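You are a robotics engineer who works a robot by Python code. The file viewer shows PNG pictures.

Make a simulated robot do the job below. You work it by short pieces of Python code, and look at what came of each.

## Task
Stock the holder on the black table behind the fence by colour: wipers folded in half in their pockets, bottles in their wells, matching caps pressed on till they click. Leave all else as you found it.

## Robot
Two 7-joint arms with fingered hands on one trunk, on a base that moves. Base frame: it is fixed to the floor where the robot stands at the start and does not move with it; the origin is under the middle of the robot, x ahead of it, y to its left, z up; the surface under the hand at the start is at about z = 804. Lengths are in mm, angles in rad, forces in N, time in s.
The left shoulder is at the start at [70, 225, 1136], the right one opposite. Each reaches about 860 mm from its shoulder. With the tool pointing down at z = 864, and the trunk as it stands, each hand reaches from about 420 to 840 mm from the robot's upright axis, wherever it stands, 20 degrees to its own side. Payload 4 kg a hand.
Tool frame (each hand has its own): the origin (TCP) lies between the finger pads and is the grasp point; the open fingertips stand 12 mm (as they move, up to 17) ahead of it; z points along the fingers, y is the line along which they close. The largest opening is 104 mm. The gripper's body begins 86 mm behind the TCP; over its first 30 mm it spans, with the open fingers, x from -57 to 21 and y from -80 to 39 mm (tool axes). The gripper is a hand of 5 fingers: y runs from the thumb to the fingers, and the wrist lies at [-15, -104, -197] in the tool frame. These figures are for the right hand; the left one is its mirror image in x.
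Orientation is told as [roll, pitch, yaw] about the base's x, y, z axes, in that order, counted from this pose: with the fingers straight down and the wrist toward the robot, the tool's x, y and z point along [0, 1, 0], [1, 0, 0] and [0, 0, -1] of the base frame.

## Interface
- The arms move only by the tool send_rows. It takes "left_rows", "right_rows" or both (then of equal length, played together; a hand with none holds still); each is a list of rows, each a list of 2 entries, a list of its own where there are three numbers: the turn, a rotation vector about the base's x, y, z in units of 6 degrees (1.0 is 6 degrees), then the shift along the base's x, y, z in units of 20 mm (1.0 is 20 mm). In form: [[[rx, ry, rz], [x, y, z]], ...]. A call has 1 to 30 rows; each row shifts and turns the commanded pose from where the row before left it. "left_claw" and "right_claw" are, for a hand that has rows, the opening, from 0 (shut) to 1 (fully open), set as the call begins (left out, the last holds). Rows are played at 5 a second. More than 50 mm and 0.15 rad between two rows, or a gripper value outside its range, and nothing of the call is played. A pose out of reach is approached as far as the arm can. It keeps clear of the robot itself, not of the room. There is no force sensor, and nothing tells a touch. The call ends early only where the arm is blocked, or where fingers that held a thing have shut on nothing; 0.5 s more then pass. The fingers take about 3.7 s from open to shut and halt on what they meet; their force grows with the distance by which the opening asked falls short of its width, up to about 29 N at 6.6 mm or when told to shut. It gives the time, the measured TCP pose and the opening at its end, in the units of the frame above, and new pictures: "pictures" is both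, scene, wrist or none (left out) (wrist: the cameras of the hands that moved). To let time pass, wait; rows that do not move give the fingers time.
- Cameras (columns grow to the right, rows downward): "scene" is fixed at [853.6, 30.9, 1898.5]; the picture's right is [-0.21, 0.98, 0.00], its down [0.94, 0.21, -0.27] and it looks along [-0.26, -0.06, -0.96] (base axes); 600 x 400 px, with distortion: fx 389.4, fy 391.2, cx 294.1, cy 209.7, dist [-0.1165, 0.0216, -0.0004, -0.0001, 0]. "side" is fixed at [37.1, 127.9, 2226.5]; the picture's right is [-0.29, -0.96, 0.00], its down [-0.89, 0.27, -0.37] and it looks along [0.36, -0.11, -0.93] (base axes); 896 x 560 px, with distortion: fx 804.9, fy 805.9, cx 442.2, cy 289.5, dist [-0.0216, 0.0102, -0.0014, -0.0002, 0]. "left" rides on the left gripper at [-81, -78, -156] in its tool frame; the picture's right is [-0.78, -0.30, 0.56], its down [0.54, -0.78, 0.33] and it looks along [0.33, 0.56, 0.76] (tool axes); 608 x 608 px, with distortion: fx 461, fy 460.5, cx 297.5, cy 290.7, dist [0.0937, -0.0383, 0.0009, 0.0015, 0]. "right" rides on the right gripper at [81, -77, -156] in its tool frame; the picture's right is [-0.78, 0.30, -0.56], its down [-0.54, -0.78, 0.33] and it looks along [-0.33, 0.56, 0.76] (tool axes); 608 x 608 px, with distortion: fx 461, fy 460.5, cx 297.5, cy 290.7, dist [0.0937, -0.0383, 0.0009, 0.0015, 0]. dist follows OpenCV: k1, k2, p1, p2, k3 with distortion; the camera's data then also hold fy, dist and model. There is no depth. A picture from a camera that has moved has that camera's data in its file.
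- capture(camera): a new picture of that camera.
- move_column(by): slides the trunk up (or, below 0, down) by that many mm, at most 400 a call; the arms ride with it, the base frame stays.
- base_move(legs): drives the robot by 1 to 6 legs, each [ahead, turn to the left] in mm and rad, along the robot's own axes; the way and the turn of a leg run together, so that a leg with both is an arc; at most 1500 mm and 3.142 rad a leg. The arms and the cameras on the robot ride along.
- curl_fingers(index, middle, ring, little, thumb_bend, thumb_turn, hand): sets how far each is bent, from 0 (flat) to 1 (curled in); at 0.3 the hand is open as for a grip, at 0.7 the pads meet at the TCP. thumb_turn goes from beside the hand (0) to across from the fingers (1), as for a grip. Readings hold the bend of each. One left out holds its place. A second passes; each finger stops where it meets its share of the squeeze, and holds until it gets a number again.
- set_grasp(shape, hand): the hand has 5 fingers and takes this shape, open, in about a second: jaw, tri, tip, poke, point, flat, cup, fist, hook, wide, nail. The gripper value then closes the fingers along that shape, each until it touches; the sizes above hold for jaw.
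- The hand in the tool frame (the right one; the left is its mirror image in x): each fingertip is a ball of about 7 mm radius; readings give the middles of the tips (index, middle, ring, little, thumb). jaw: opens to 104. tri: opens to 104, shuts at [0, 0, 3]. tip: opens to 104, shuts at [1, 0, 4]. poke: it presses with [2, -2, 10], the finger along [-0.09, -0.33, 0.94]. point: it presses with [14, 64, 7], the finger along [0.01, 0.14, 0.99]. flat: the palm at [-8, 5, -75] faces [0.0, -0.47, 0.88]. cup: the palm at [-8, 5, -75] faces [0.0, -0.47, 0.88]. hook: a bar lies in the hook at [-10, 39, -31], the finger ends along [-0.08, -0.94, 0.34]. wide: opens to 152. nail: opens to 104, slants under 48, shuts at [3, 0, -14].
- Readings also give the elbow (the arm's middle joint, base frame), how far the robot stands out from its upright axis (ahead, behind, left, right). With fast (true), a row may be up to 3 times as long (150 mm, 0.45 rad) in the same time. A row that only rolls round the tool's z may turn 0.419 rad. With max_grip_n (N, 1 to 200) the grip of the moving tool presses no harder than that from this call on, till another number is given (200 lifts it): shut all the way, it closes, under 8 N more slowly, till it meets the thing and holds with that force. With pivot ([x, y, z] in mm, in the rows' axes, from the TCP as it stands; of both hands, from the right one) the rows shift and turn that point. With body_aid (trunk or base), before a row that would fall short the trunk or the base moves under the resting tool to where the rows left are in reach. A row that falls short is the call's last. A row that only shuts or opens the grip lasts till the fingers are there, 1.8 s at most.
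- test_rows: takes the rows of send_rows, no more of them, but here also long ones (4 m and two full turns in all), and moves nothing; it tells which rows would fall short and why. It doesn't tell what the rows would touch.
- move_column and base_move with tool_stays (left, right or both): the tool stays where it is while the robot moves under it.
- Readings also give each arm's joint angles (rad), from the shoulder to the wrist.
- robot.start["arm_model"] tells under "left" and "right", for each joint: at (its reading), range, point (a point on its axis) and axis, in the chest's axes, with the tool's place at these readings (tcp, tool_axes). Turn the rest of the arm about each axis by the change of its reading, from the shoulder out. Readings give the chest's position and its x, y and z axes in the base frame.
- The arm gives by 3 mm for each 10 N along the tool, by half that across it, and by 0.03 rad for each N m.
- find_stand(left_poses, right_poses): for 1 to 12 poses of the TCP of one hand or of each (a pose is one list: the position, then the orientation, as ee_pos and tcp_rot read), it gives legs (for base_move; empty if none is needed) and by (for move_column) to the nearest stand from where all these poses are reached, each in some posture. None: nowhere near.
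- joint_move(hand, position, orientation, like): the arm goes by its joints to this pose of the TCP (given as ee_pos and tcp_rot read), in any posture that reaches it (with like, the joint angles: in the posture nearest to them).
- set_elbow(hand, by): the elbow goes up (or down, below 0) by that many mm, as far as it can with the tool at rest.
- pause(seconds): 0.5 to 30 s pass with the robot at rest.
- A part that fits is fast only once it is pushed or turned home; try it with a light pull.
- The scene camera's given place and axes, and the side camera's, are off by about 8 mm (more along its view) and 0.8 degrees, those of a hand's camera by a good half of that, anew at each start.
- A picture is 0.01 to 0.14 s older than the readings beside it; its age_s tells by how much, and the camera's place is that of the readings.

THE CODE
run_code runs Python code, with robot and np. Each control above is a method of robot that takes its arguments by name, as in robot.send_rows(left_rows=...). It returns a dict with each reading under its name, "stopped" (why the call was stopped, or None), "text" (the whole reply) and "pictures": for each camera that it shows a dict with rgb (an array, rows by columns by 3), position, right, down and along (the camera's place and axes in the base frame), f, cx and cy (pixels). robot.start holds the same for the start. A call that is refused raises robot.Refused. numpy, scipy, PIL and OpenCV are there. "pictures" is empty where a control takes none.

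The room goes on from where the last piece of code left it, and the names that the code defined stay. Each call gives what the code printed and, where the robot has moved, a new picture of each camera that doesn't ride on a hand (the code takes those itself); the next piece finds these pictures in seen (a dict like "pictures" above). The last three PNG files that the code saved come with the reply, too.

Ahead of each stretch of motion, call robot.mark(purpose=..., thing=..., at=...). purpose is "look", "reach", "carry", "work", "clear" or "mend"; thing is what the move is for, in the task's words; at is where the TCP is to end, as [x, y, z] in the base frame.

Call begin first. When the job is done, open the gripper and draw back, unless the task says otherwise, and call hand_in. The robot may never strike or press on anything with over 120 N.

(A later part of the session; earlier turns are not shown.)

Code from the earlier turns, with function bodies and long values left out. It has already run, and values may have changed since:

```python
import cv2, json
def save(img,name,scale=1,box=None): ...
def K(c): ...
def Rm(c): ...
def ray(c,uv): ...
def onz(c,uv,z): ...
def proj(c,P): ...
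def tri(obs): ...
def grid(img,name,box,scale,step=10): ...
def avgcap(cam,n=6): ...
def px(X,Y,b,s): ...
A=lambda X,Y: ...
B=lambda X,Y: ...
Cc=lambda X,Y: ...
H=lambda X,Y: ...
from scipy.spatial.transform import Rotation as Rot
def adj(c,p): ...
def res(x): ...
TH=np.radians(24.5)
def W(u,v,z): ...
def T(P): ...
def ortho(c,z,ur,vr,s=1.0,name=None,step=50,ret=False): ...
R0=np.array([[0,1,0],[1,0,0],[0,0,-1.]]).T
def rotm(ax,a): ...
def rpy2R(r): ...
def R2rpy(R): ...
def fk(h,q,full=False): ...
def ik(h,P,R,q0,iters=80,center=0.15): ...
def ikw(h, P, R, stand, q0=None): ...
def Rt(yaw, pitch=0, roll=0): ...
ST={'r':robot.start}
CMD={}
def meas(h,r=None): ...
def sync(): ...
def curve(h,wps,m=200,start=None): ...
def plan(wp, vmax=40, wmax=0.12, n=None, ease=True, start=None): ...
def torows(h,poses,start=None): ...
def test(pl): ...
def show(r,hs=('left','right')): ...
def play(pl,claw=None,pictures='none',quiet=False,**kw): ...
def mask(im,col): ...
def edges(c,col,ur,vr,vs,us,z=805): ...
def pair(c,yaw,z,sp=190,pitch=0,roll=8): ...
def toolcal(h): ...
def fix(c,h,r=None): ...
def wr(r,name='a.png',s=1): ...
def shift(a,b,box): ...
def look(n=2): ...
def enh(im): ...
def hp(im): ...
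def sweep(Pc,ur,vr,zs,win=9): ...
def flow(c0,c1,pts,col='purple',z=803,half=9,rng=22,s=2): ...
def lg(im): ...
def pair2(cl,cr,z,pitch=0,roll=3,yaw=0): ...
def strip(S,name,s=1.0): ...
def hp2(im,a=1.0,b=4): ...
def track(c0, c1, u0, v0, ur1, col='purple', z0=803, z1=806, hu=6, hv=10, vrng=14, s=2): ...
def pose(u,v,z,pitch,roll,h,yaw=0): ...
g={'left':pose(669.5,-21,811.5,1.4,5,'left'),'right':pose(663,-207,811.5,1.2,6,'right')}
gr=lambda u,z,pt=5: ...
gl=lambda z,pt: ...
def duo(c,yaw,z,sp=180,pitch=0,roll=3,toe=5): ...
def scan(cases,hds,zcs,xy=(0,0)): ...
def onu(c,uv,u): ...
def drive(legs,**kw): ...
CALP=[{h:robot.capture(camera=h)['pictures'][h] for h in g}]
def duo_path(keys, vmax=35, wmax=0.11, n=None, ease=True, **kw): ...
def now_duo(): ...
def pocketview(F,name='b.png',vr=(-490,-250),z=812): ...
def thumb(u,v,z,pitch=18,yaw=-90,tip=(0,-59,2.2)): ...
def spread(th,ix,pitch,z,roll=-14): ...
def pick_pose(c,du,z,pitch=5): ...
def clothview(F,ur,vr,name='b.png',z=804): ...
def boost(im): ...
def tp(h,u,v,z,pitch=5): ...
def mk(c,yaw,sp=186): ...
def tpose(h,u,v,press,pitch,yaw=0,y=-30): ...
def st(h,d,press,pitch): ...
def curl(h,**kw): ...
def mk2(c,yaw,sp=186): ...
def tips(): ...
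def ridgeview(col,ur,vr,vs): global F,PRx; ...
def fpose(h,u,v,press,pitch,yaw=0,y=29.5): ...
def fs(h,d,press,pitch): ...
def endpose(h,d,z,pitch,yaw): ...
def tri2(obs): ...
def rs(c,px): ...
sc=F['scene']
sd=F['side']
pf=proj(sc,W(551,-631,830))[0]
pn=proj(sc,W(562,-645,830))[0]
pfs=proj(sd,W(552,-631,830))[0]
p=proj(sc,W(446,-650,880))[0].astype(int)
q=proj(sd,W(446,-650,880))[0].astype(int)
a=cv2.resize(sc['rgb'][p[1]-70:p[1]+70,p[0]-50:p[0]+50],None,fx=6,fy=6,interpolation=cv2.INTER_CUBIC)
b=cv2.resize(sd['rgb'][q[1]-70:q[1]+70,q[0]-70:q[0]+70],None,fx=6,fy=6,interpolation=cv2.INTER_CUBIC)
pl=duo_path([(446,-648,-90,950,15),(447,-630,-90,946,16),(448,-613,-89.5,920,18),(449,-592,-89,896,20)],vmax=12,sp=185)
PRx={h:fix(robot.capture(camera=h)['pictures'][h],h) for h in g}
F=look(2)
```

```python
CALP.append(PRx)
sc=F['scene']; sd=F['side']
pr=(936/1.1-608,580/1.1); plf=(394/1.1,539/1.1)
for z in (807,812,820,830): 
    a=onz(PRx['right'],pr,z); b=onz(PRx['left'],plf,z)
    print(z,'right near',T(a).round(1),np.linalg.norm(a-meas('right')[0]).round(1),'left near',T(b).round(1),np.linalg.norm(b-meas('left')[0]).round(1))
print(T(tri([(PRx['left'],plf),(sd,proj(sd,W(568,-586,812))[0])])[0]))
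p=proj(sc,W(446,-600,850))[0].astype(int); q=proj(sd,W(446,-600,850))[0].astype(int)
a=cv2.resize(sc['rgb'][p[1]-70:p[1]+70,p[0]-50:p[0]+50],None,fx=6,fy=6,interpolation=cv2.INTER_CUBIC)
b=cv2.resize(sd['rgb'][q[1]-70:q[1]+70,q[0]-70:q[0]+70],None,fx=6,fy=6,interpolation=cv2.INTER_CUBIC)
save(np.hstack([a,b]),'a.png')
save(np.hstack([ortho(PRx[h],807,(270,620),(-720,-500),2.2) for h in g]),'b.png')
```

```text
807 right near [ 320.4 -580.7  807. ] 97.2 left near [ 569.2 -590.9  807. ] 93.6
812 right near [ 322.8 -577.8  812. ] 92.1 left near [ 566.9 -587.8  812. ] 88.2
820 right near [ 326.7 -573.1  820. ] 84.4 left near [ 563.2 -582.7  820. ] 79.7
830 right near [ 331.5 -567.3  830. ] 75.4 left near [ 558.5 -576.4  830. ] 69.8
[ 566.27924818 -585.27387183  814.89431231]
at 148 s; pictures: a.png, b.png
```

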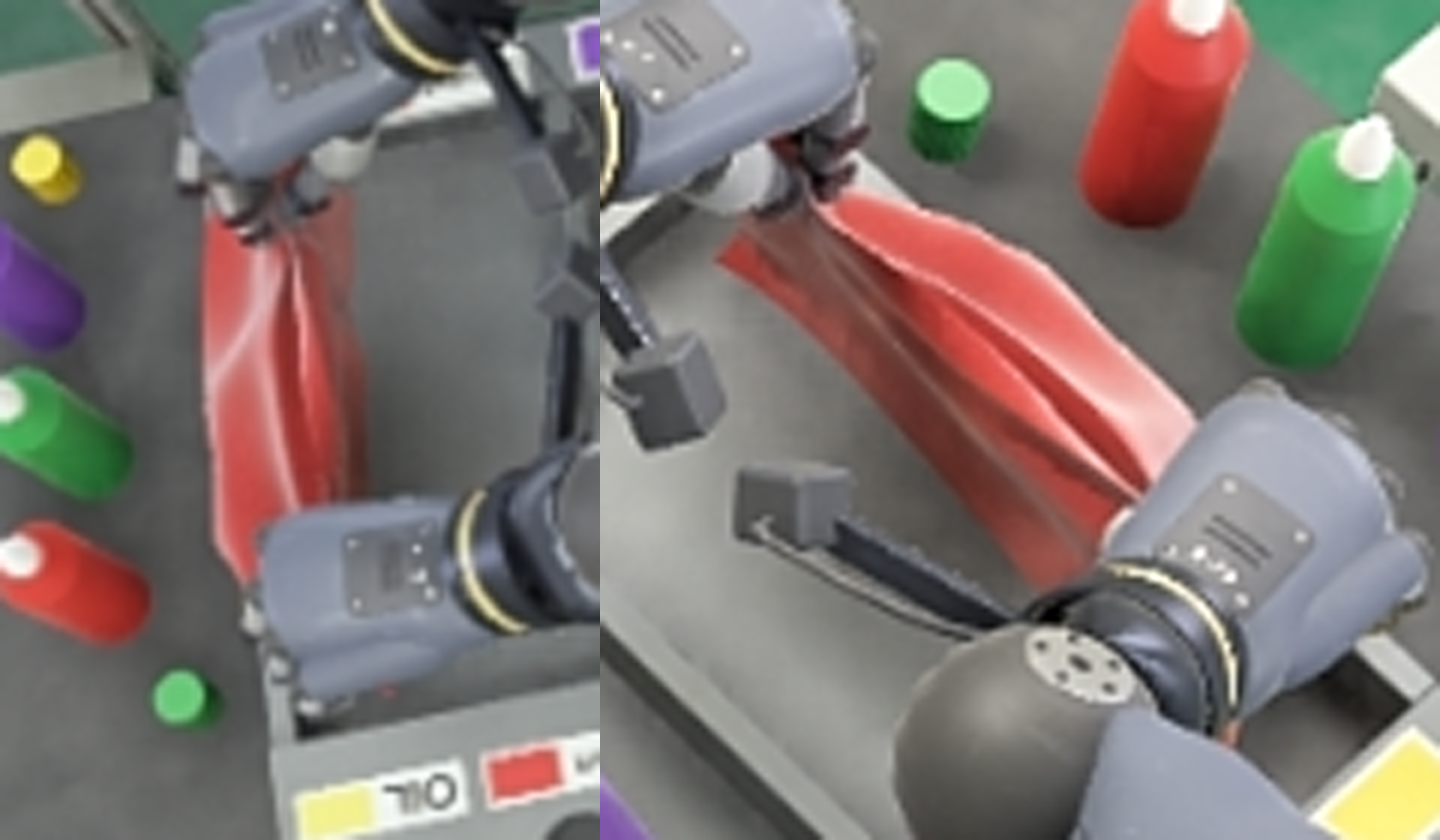

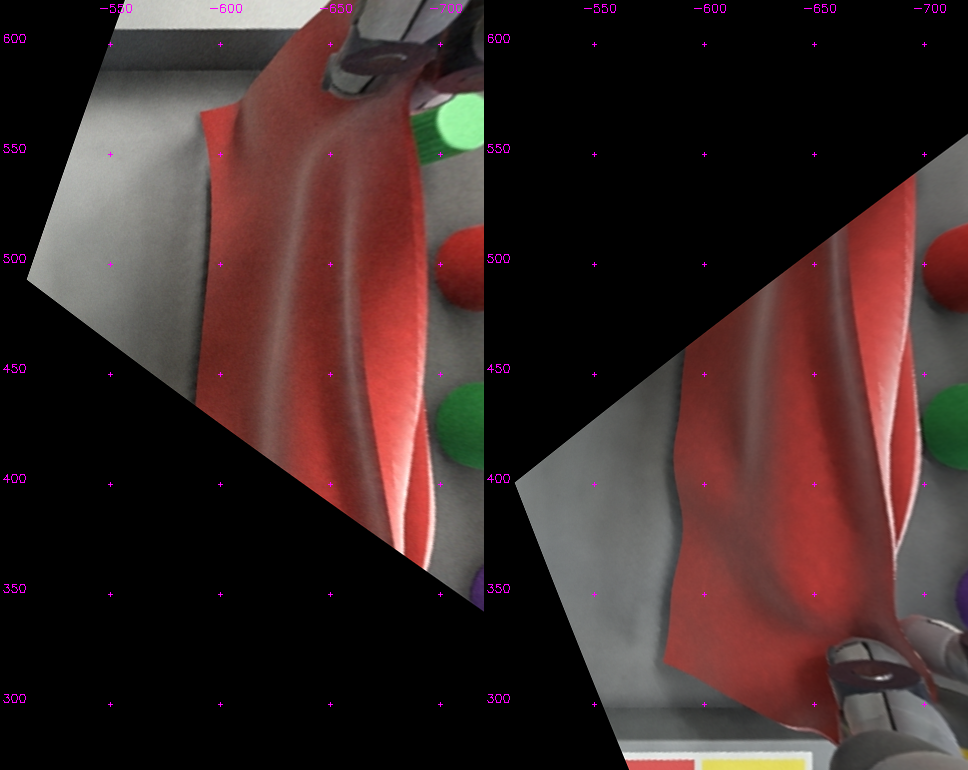

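```python
robot.mark(purpose='carry',thing='red wiper',at=[float(x) for x in W(541,-508,835)])
pl=duo_path([(449,-592,-89,896,20),(449,-606,-89.5,917,21),(449,-620,-90,919,22)],vmax=10,sp=185)
r=play(pl)
PRx={h:fix(robot.capture(camera=h)['pictures'][h],h) for h in g}
save(np.hstack([PRx['left']['rgb'],PRx['right']['rgb']]),'a.png',1.1)
F=look(2); pocketview(F,vr=(-720,-450),z=812)
save(np.hstack([ortho(PRx[h],807,(270,620),(-720,-500),2.2) for h in g]),'c.png')
```

```text
t 150.7 stopped None base [-0.2, -2.5, -0.703] chest z 1201.5
  left T [ 541.5 -619.3  919.1] off [0.  0.7 0.1] rot off [ 0.1 -0.3  0.2] w 0.0 q [1.035, 0.398, -0.628, 0.77, 1.311, -0.744, -0.682] elbow [ 456. -164. 1058.]
  right T [ 356.7 -619.6  919.2] off [0.2 0.4 0.2] rot off [0.1 0.2 0.1] w 0.0 q [1.307, -0.131, -1.606, 0.92, 0.318, -1.351, 1.637] elbow [  18. -416. 1116.]
at 151 s; pictures: scene, side, a.png, b.png, c.png
```

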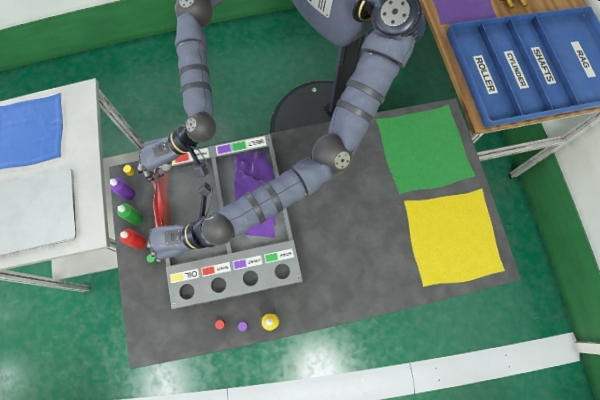

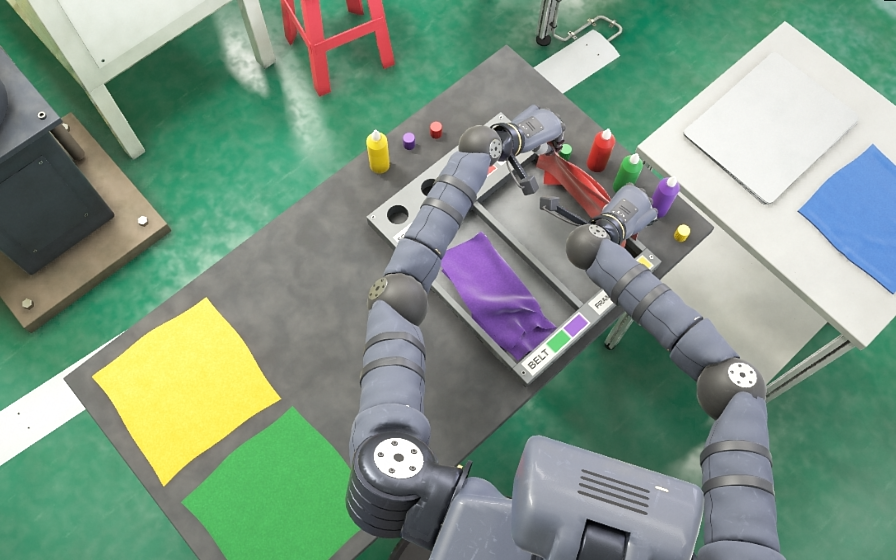

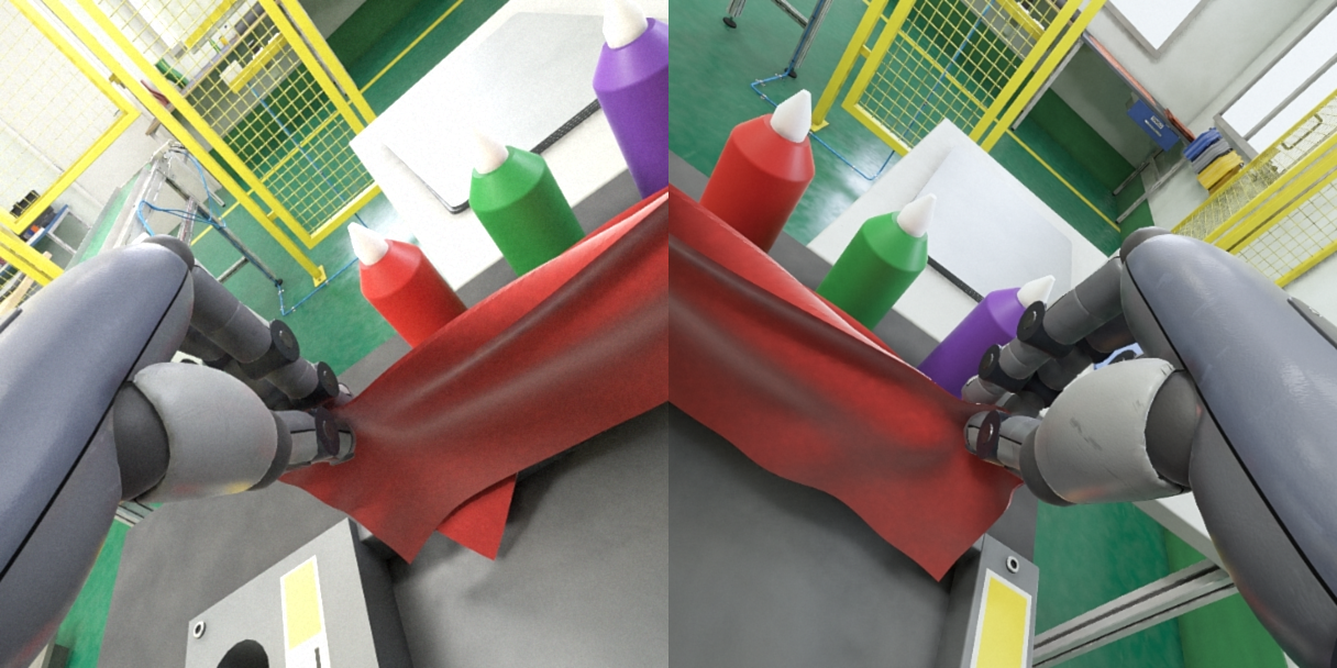

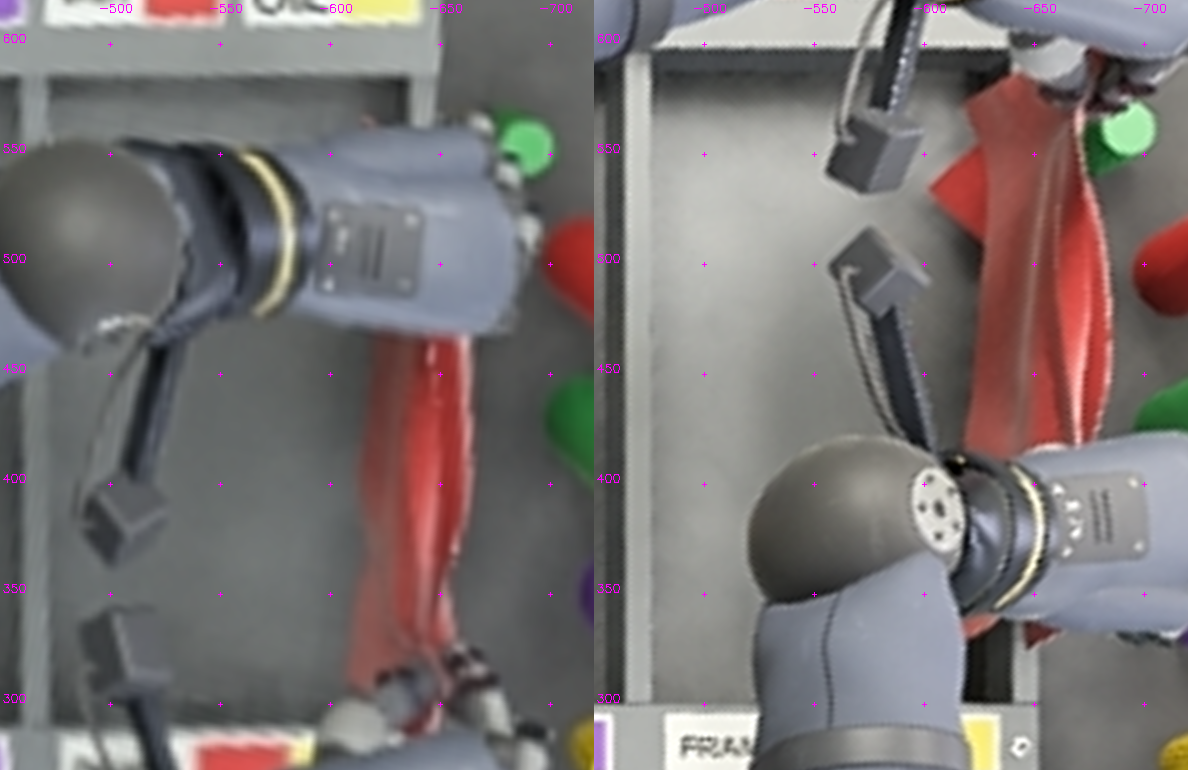

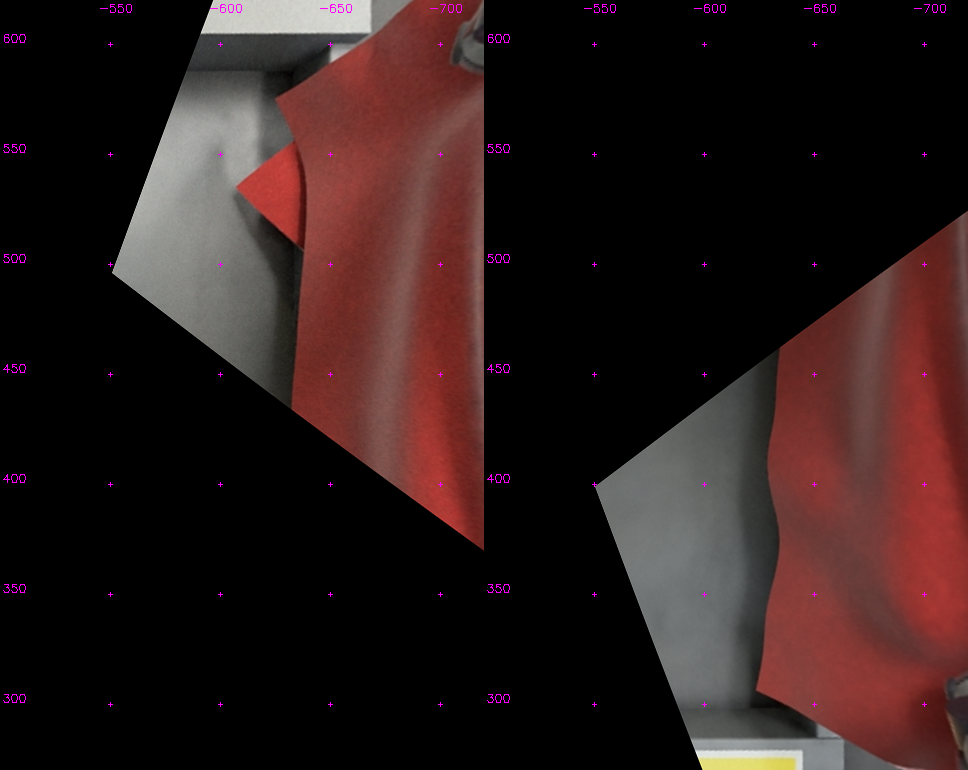

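```python
CALP.append(PRx)
sc=F['scene']; sd=F['side']
def t2(c1,p1,z1,c2,p2,z2):
    P,e=tri([(c1,proj(c1,W(*p1,z1))[0]),(c2,proj(c2,W(*p2,z2))[0])]); return T(P).round(1),np.round(e,1)
print('near left',t2(PRx['left'],(575.5,-625.5),807,sd,(573,-618),812), t2(PRx['left'],(575.5,-625.5),807,sc,(566,-614),812))
print('far left',t2(PRx['left'],(535,-607),807,sd,(535,-603),812))
# lower edge in the middle, from the two wrist pictures and the side picture
for u in (500,450,420):
    print(u)
for z in (815,820,825,830,835):
    print(z,[T(onz(PRx['right'],proj(PRx['right'],W(u,v,807))[0],z)).round(1) for u,v in ((307,-623),(400,-628),(450,-633))],[T(onz(sc,proj(sc,W(u,v,812))[0],z)).round(1) for u,v in ((315,-607),(400,-613),(450,-617))],[T(onz(sd,proj(sd,W(u,v,812))[0],z)).round(1) for u,v in ((420,-618),(450,-623))])
```

```text
near left (array([ 565.1, -608.9,  832. ]), array([1.3, 1.3])) (array([ 567.8, -612.2,  825.2]), array([1.9, 1.9]))
far left (array([ 526.1, -589.2,  839.8]), array([0.1, 0.1]))
500
450
420
815 [array([ 311.1, -618.1,  815. ]), array([ 400.9, -622.9,  815. ]), array([ 449.2, -627.7,  815. ])] [array([ 316.3, -606.2,  815. ]), array([ 401.1, -612.2,  815. ]), array([ 451. , -616.2,  815. ])] [array([ 419.3, -616.5,  815. ]), array([ 449.2, -621.5,  815. ])]
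820 [array([ 313.6, -615. ,  820. ]), array([ 401.5, -619.7,  820. ]), array([ 448.7, -624.5,  820. ])] [array([ 318.5, -604.9,  820. ]), array([ 402.9, -610.9,  820. ]), array([ 452.5, -614.8,  820. ])] [array([ 418.1, -614. ,  820. ]), array([ 447.9, -618.9,  820. ])]
825 [array([ 316.2, -611.9,  825. ]), array([ 402. , -616.6,  825. ]), array([ 448.1, -621.2,  825. ])] [array([ 320.7, -603.6,  825. ]), array([ 404.7, -609.5,  825. ]), array([ 454.1, -613.5,  825. ])] [array([ 416.9, -611.5,  825. ]), array([ 446.7, -616.4,  825. ])]
830 [array([ 318.8, -608.9,  830. ]), array([ 402.6, -613.4,  830. ]), array([ 447.6, -617.9,  830. ])] [array([ 322.9, -602.3,  830. ]), array([ 406.5, -608.2,  830. ]), array([ 455.7, -612.1,  830. ])] [array([ 415.7, -608.9,  830. ]), array([ 445.4, -613.9,  830. ])]
835 [array([ 321.3, -605.8,  835. ]), array([ 403.1, -610.2,  835. ]), array([ 447.1, -614.6,  835. ])] [array([ 325.2, -601. ,  835. ]), array([ 408.3, -606.8,  835. ]), array([ 457.3, -610.7,  835. ])] [array([ 414.6, -606.4,  835. ]), array([ 444.1, -611.3,  835. ])]
at 151 s; pictures: none, as the robot has not moved
```

```python
pl=duo_path([(449,-620,-90,919,22),(449,-612,-90,904,22),(449,-597,-89.7,897,23),(449,-578,-89.3,891,23),(449,-552,-88.8,872,24),(449,-526,-88.3,848,25),(449,-508,-88,835,25)],vmax=13,sp=185)
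print(len(pl['left']))
r=play(pl)
PRx={h:fix(robot.capture(camera=h)['pictures'][h],h) for h in g}
save(np.hstack([PRx['left']['rgb'],PRx['right']['rgb']]),'a.png',1.1)
F=look(2); pocketview(F,vr=(-680,-420),z=812)
save(np.hstack([ortho(PRx[h],809,(270,620),(-680,-460),2.2) for h in g]),'c.png')
```

```text
14
t 154.0 stopped None base [-0.2, -2.5, -0.703] chest z 1201.9
  left T [ 541.7 -503.9  834.7] off [ 0.3  0.9 -0.3] rot off [-0.  -0.1 -0. ] w 0.0 q [0.6, 0.667, -0.574, 1.236, 1.377, -0.55, -0.625] elbow [480. -31. 992.]
  right T [ 356.7 -511.3  835.1] off [ 0.1 -0.   0.1] rot off [-0.2  0.3  0.1] w 0.0 q [1.059, -0.176, -1.646, 1.079, 0.031, -1.522, 1.789] elbow [  17. -379. 1044.]
at 154 s; pictures: scene, side, a.png, b.png, c.png
```

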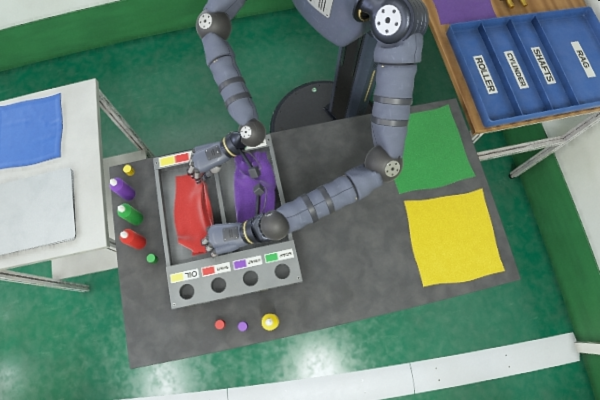

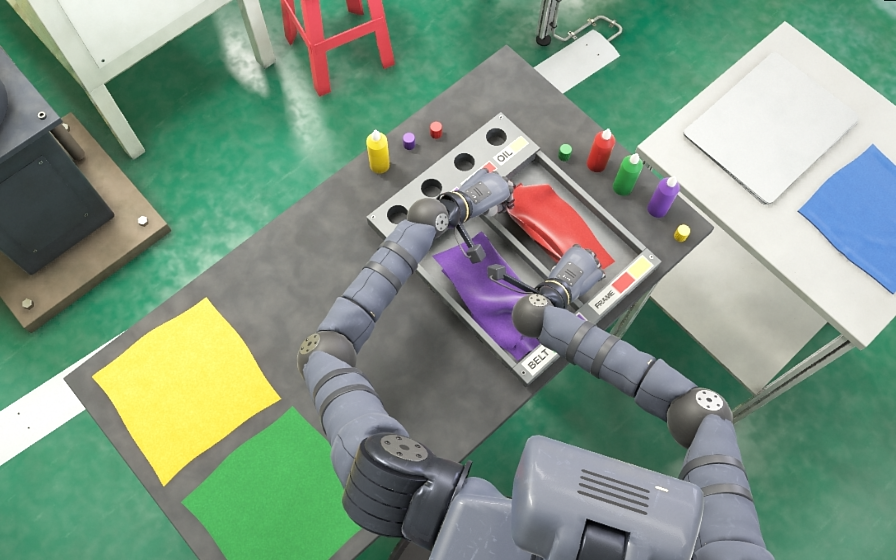

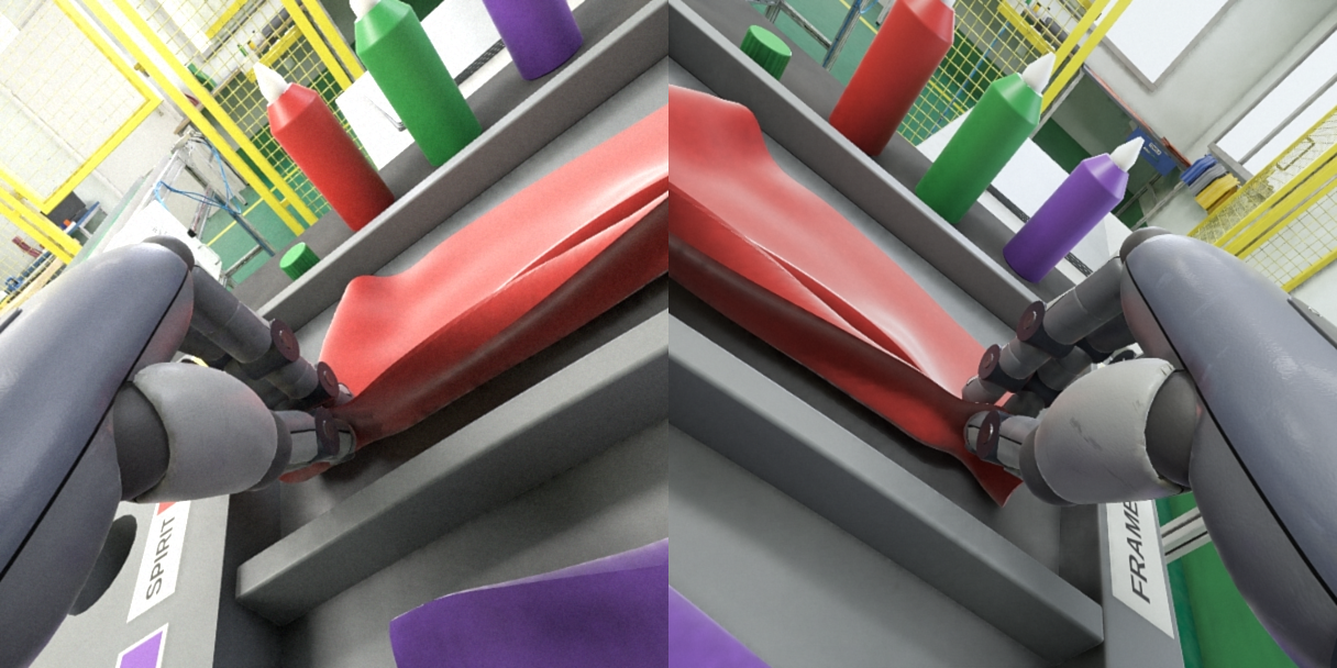

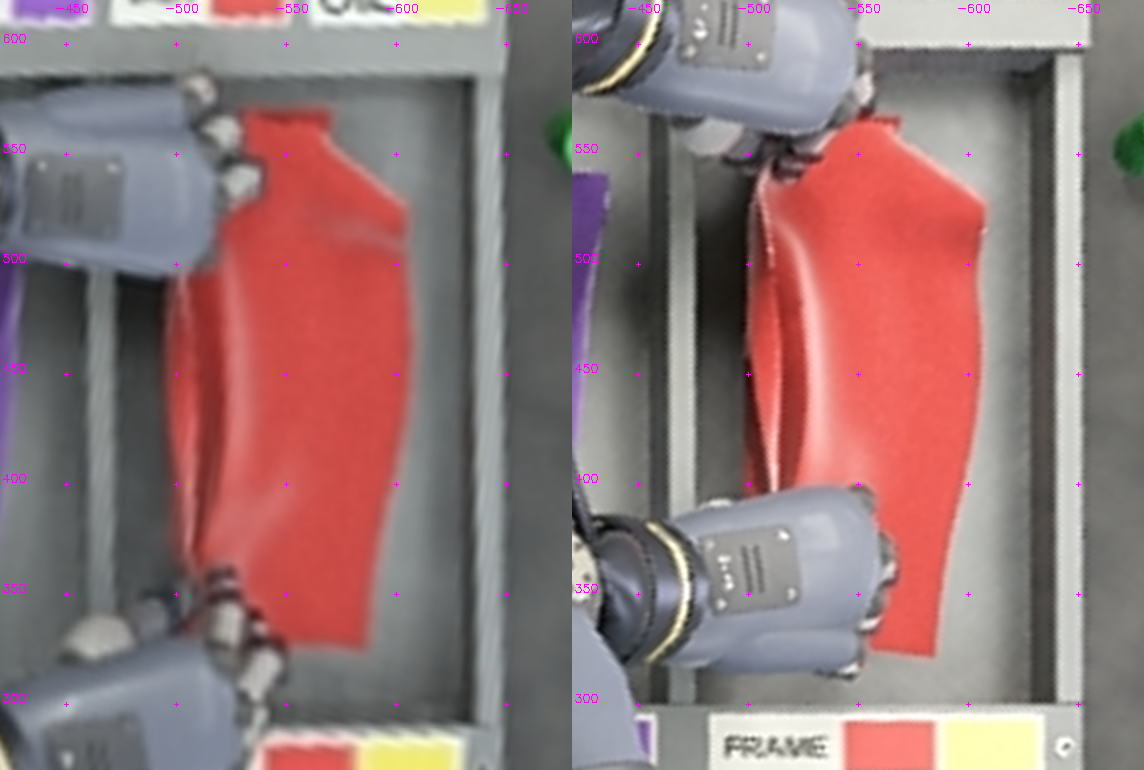

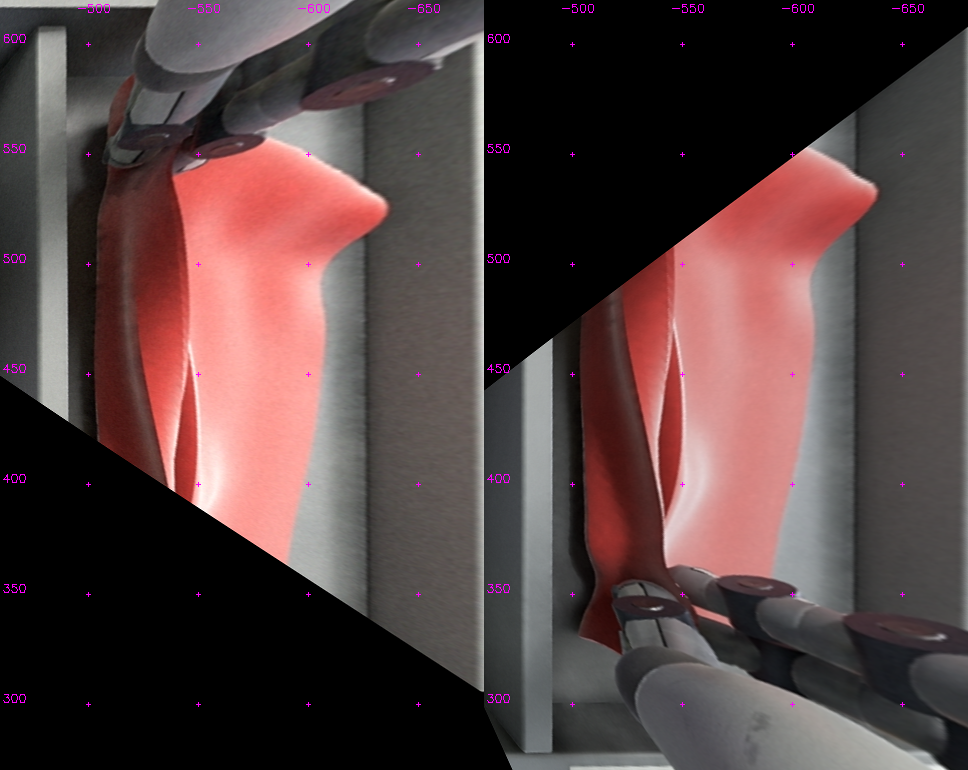

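```python
def rpyof(R):
    return Rot.from_matrix(R@R0.T).as_euler('xyz').tolist()
keys=[(449,-447,-90,955,0),(449,-500,-90,897,-10),(449,-585,-90,836,-25)]
ps=[duo((k[0],k[1]),k[2],k[3],sp=185,pitch=k[4]) for k in keys]
r=robot.find_stand(left_poses=[list(p['left'][0])+rpyof(p['left'][1]) for p in ps],right_poses=[list(p['right'][0])+rpyof(p['right'][1]) for p in ps]); print(r['text'])
```

```text
legs: [[225.0, 0.0]]
by: 0.0
at 154 s; pictures: scene, side
```

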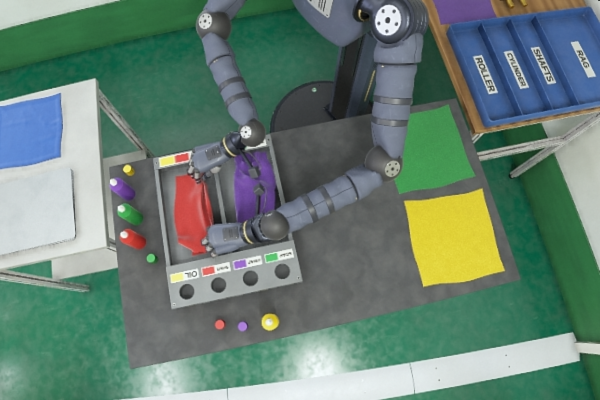

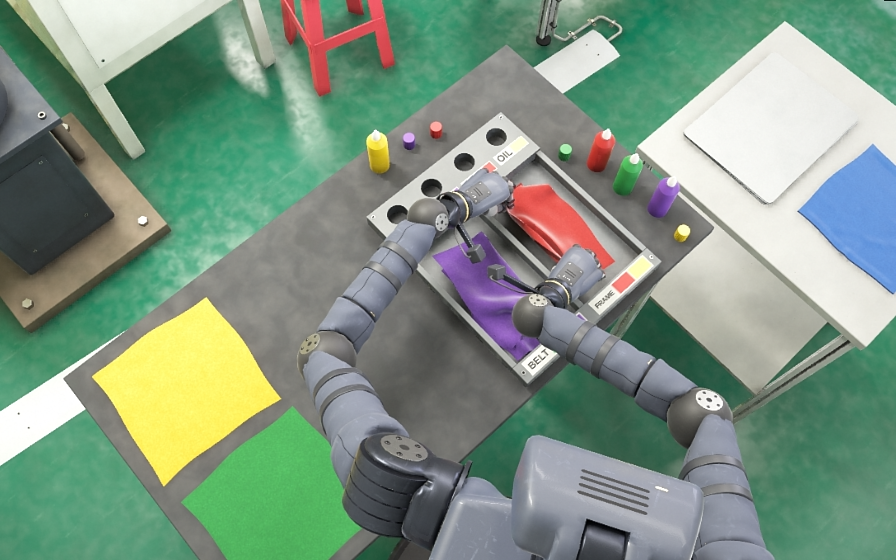

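```python
cases={'start':ps[0],'mid':ps[1],'end':ps[2],'up':duo((449,-610),-90,905,sp=185,pitch=-5),'now':duo((449,-508),-88,835,sp=185,pitch=25)}
b=ST['r']['base_pose'] if 'base_pose' in ST['r'] else None
print([k for k in ST['r']])
hd=-0.703
for d in (130,160,190):
    print(d,T([d*np.cos(hd),d*np.sin(hd),0]).round())
    scan(cases,[np.degrees(hd-TH)],[1200],xy=(d*np.cos(hd),d*np.sin(hd)))
print(ST['r']['text'])
```

```text
['stopped', 'text', 'clock', 'left_ee_pos', 'left_tcp_rot', 'left_width', 'left_shape', 'left_bend', 'left_fingertips', 'left_joint angles', 'left_elbow', 'right_ee_pos', 'right_tcp_rot', 'right_width', 'right_shape', 'right_bend', 'right_fingertips', 'right_joint angles', 'right_elbow', "left joints allow a turn about the tool's z of", "right joints allow a turn about the tool's z of", 'trunk travel left (down, up)', 'robot x, y, heading', 'stands out', 'chest position', 'chest axes', 'pictures']
130 [  55. -118.    0.]
chest 1200
start     -64.77893299769687:0.56j4/0.21j2
mid       -64.77893299769687:0.83j6/0.39j2
end       -64.77893299769687:0.70j6/0.46j2
up        -64.77893299769687:0.88j6/0.44j6
now       -64.77893299769687:0.75j4/0.22j2
160 [  68. -145.    0.]
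chest 1200
start     -64.77893299769687:0.45j4/0.18j2
mid       -64.77893299769687:0.73j4/0.38j2
end       -64.77893299769687:0.70j6/0.50j2
up        -64.77893299769687:0.88j6/0.42j6
now       -64.77893299769687:0.65j4/0.20j2
190 [  81. -172.    0.]
chest 1200
start     -64.77893299769687:0.35j4/0.14j2
mid       -64.77893299769687:0.61j4/0.36j2
end       -64.77893299769687:0.70j6/0.52j6
up        -64.77893299769687:0.88j6/0.41j6
now       -64.77893299769687:0.56j4/0.19j2
clock: 154.0
left_ee_pos: [701.9, -233.9, 834.7]
left_tcp_rot: [-0.01, -0.436, -1.206]
left_width: 0.0
left_shape: jaw
left_bend: [0.65, 0.7, 0.72, 0.72, 0.7, 1.0]
left_fingertips: [[-5.8, 6.5, 5.0], [10.9, 4.4, 5.2], [27.4, 0.2, 0.9], [42.9, 1.0, -11.9], [-0.2, -5.2, 4.5]]
left_joint angles: [0.6, 0.667, -0.574, 1.236, 1.377, -0.55, -0.625]
left_elbow: [450.0, 171.0, 992.0]
right_ee_pos: [536.6, -317.3, 835.1]
right_tcp_rot: [0.005, -0.435, -1.007]
right_width: 0.0
right_shape: jaw
right_bend: [0.68, 0.7, 0.72, 0.72, 0.7, 1.0]
right_fingertips: [[6.3, 6.2, 4.9], [-11.1, 5.3, 4.7], [-27.5, 0.1, 0.5], [-42.1, 2.0, -12.9], [-0.2, -7.4, 3.3]]
right_joint angles: [1.059, -0.176, -1.646, 1.079, 0.031, -1.522, 1.789]
right_elbow: [173.0, -338.0, 1044.0]
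left joints allow a turn about the tool's z of: [1.222, 0.0]
right joints allow a turn about the tool's z of: [0.175, -1.571]
trunk travel left (down, up): [-696.0, 244.0]
robot x, y, heading: [-0.2, -2.5, -0.703]
stands out: [720.0, 270.0, 500.0, 310.0]
chest position: [0.5, 0.1, 1201.9]
chest axes: [[0.7654, -0.6436, -0.0002], [0.6436, 0.7654, -0.0002], [0.0003, 0.0001, 1.0]]
at 154 s; pictures: none, as the robot has not moved
```

```python
robot.mark(purpose='mend',thing='red wiper',at=[float(x) for x in W(541,-585,836)])
pl=duo_path([(449,-508,-88,835,25),(449,-505,-89,885,17),(449,-480,-90,945,7),(449,-428,-90,960,0)],vmax=24,sp=185)
_=test(pl); print(len(pl['left']))
r=play(pl)
keep={h:CMD[h] for h in g}
r=drive([[140,0]],tool_stays='both')
print(now_duo())
PRx={h:fix(robot.capture(camera=h)['pictures'][h],h) for h in g}
save(np.hstack([PRx['left']['rgb'],PRx['right']['rgb']]),'a.png',1.1)
F=look(2); pocketview(F,vr=(-600,-340),z=830)
```

```text
every row is in reach
left fingertips at the last pose, as now bent (base frame): [[666.0, -173.0, 955.0], [682.0, -166.0, 955.0], [696.0, -156.0, 958.0], [711.0, -151.0, 970.0], [668.0, -159.0, 955.0]]
right fingertips at the last pose, as now bent (base frame): [[511.0, -243.0, 956.0], [495.0, -251.0, 955.0], [478.0, -255.0, 958.0], [465.0, -265.0, 971.0], [499.0, -236.0, 957.0]]
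10
t 156.5 stopped None base [-0.2, -2.5, -0.703] chest z 1201.7
  left T [ 541.4 -427.8  960.1] off [-0.1  0.2  0.1] rot off [-0.2 -0.2  0.1] w 0.0 q [0.901, 0.871, -0.672, 1.492, 1.262, -1.225, -0.154] elbow [ 534.  -28. 1076.]
  right T [ 356.3 -428.1  960.2] off [-0.2 -0.1  0.2] rot off [-0.2 -0.1  0.2] w 0.0 q [1.419, -0.147, -1.539, 1.358, 0.77, -1.716, 1.815] elbow [  25. -419. 1153.]
t 160.4 stopped None base [107.7, -91.2, -0.7] chest z 1200.9
  left T [ 540.7 -427.6  959.8] off [0. 0. 0.] rot off [0. 0. 0.] w 0.0 q [0.567, 1.302, -0.578, 2.047, 1.36, -1.035, 0.101] elbow [ 607.  -19. 1127.]
  right T [ 355.9 -428.4  960.5] off [0. 0. 0.] rot off [0. 0. 0.] w 0.0 q [1.368, -0.183, -1.569, 1.761, 0.82, -2.012, 2.157] elbow [  93. -536. 1137.]
(np.float64(448.3260164919948), np.float64(-428.0047756000155), np.float64(-89.77898352192042), np.float64(960.15))
at 161 s; pictures: scene, side, a.png, b.png
```

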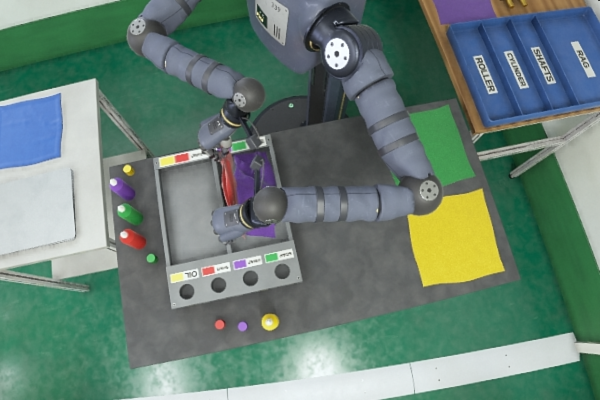

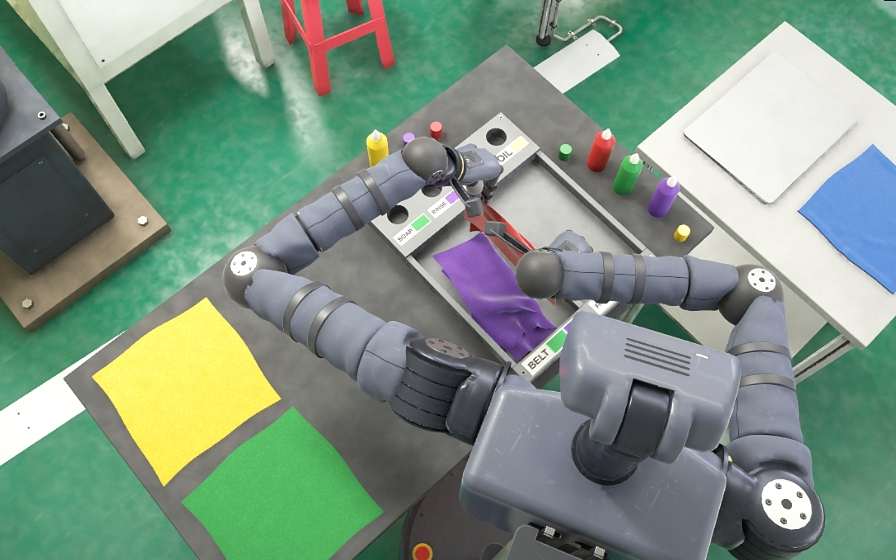

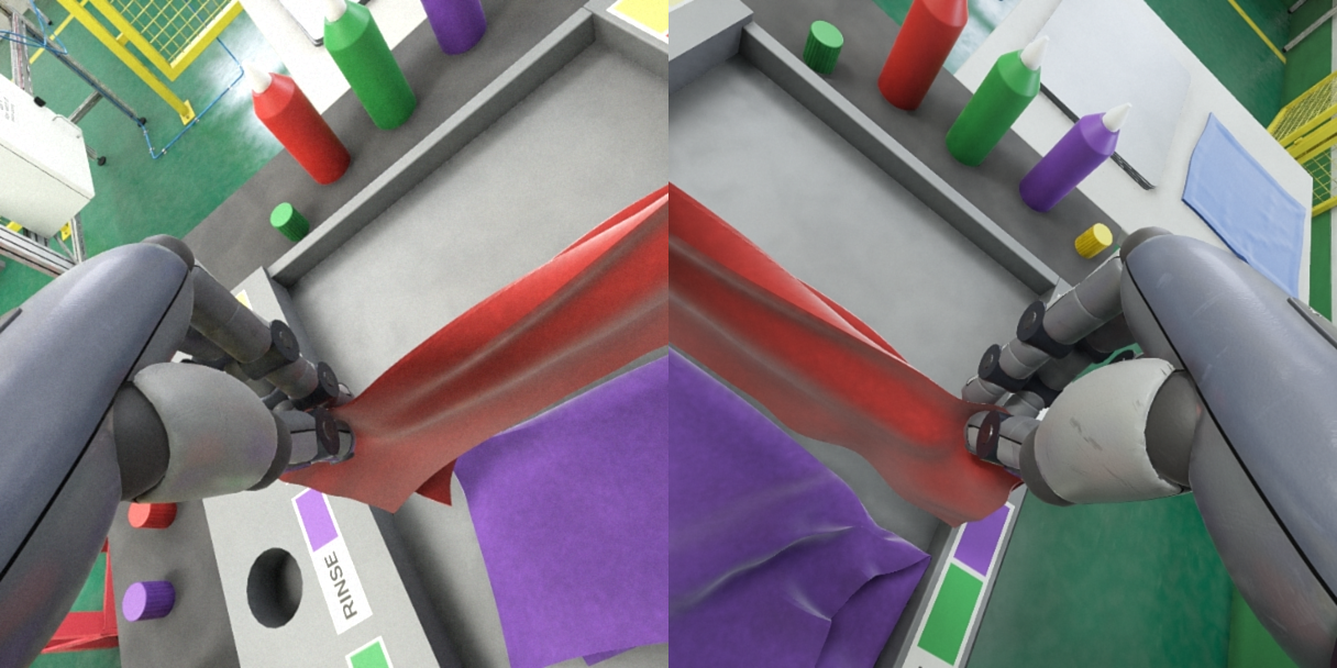

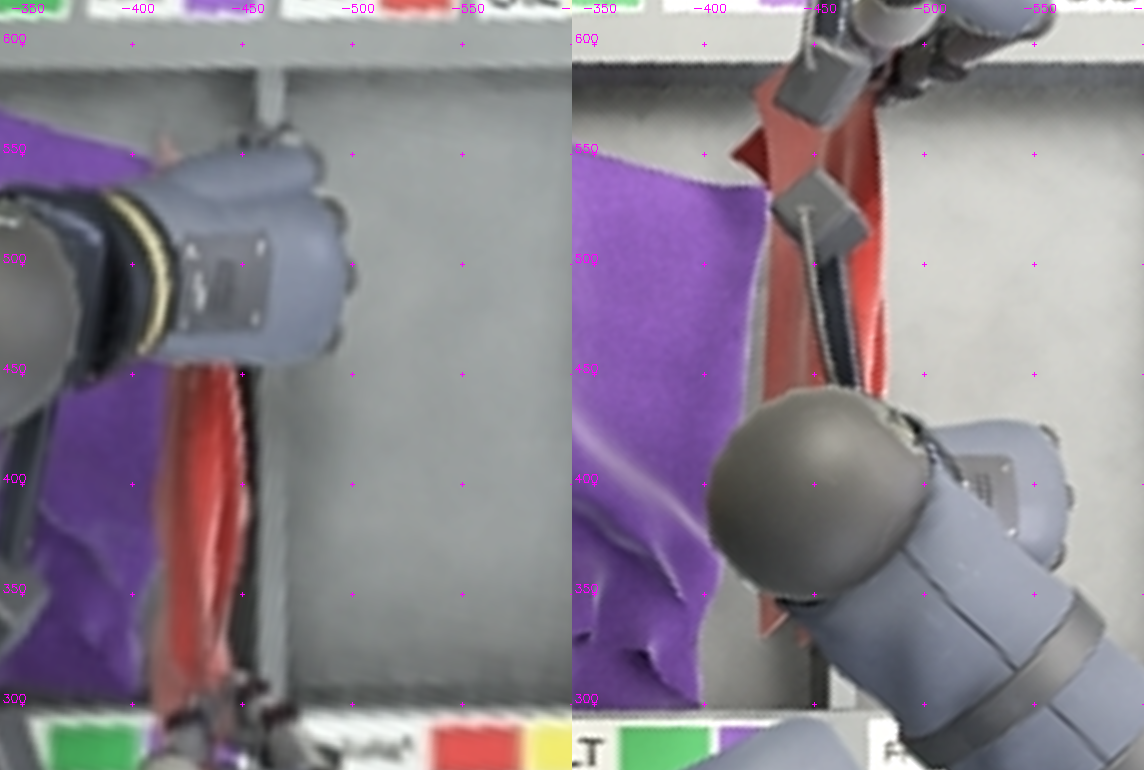

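```python
CALP.append(PRx)
c=now_duo()
pl=duo_path([(c[0],c[1],c[2],c[3],0),(449,-434,-90,922,-2),(449,-452,-90,901,-6),(449,-487,-90,888,-12),(449,-527,-90,868,-18),(449,-560,-90,848,-23),(449,-580,-90,837,-25)],vmax=15,sp=185)
_=test(pl); print(len(pl['left']))
r=play(pl)
PRx={h:fix(robot.capture(camera=h)['pictures'][h],h) for h in g}
save(np.hstack([PRx['left']['rgb'],PRx['right']['rgb']]),'a.png',1.1)
F=look(2); pocketview(F,vr=(-680,-420),z=812)
save(np.hstack([ortho(PRx[h],809,(270,620),(-660,-440),2.2) for h in g]),'c.png')
```

```text
every row is in reach
left fingertips at the last pose, as now bent (base frame): [[729.0, -310.0, 830.0], [744.0, -302.0, 830.0], [759.0, -293.0, 834.0], [776.0, -293.0, 844.0], [730.0, -297.0, 835.0]]
right fingertips at the last pose, as now bent (base frame): [[574.0, -379.0, 830.0], [557.0, -387.0, 829.0], [541.0, -392.0, 834.0], [530.0, -407.0, 844.0], [562.0, -373.0, 837.0]]
16
t 165.0 stopped None base [107.6, -91.1, -0.7] chest z 1200.8
  left T [ 540.9 -580.4  837.3] off [-0.6 -0.4  0.3] rot off [-0.2 -0.  -0.1] w 0.0 q [1.009, 0.511, -0.908, 1.065, 1.087, -1.421, -0.126] elbow [ 537. -262. 1054.]
  right T [ 356.1 -580.6  836.5] off [-0.4 -0.6 -0.5] rot off [0.2 0.1 0.2] w 0.0 q [1.21, 0.084, -1.497, 1.267, 1.005, -1.421, 1.595] elbow [  12. -569. 1085.]
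at 165 s; pictures: scene, side, a.png, b.png, c.png
```

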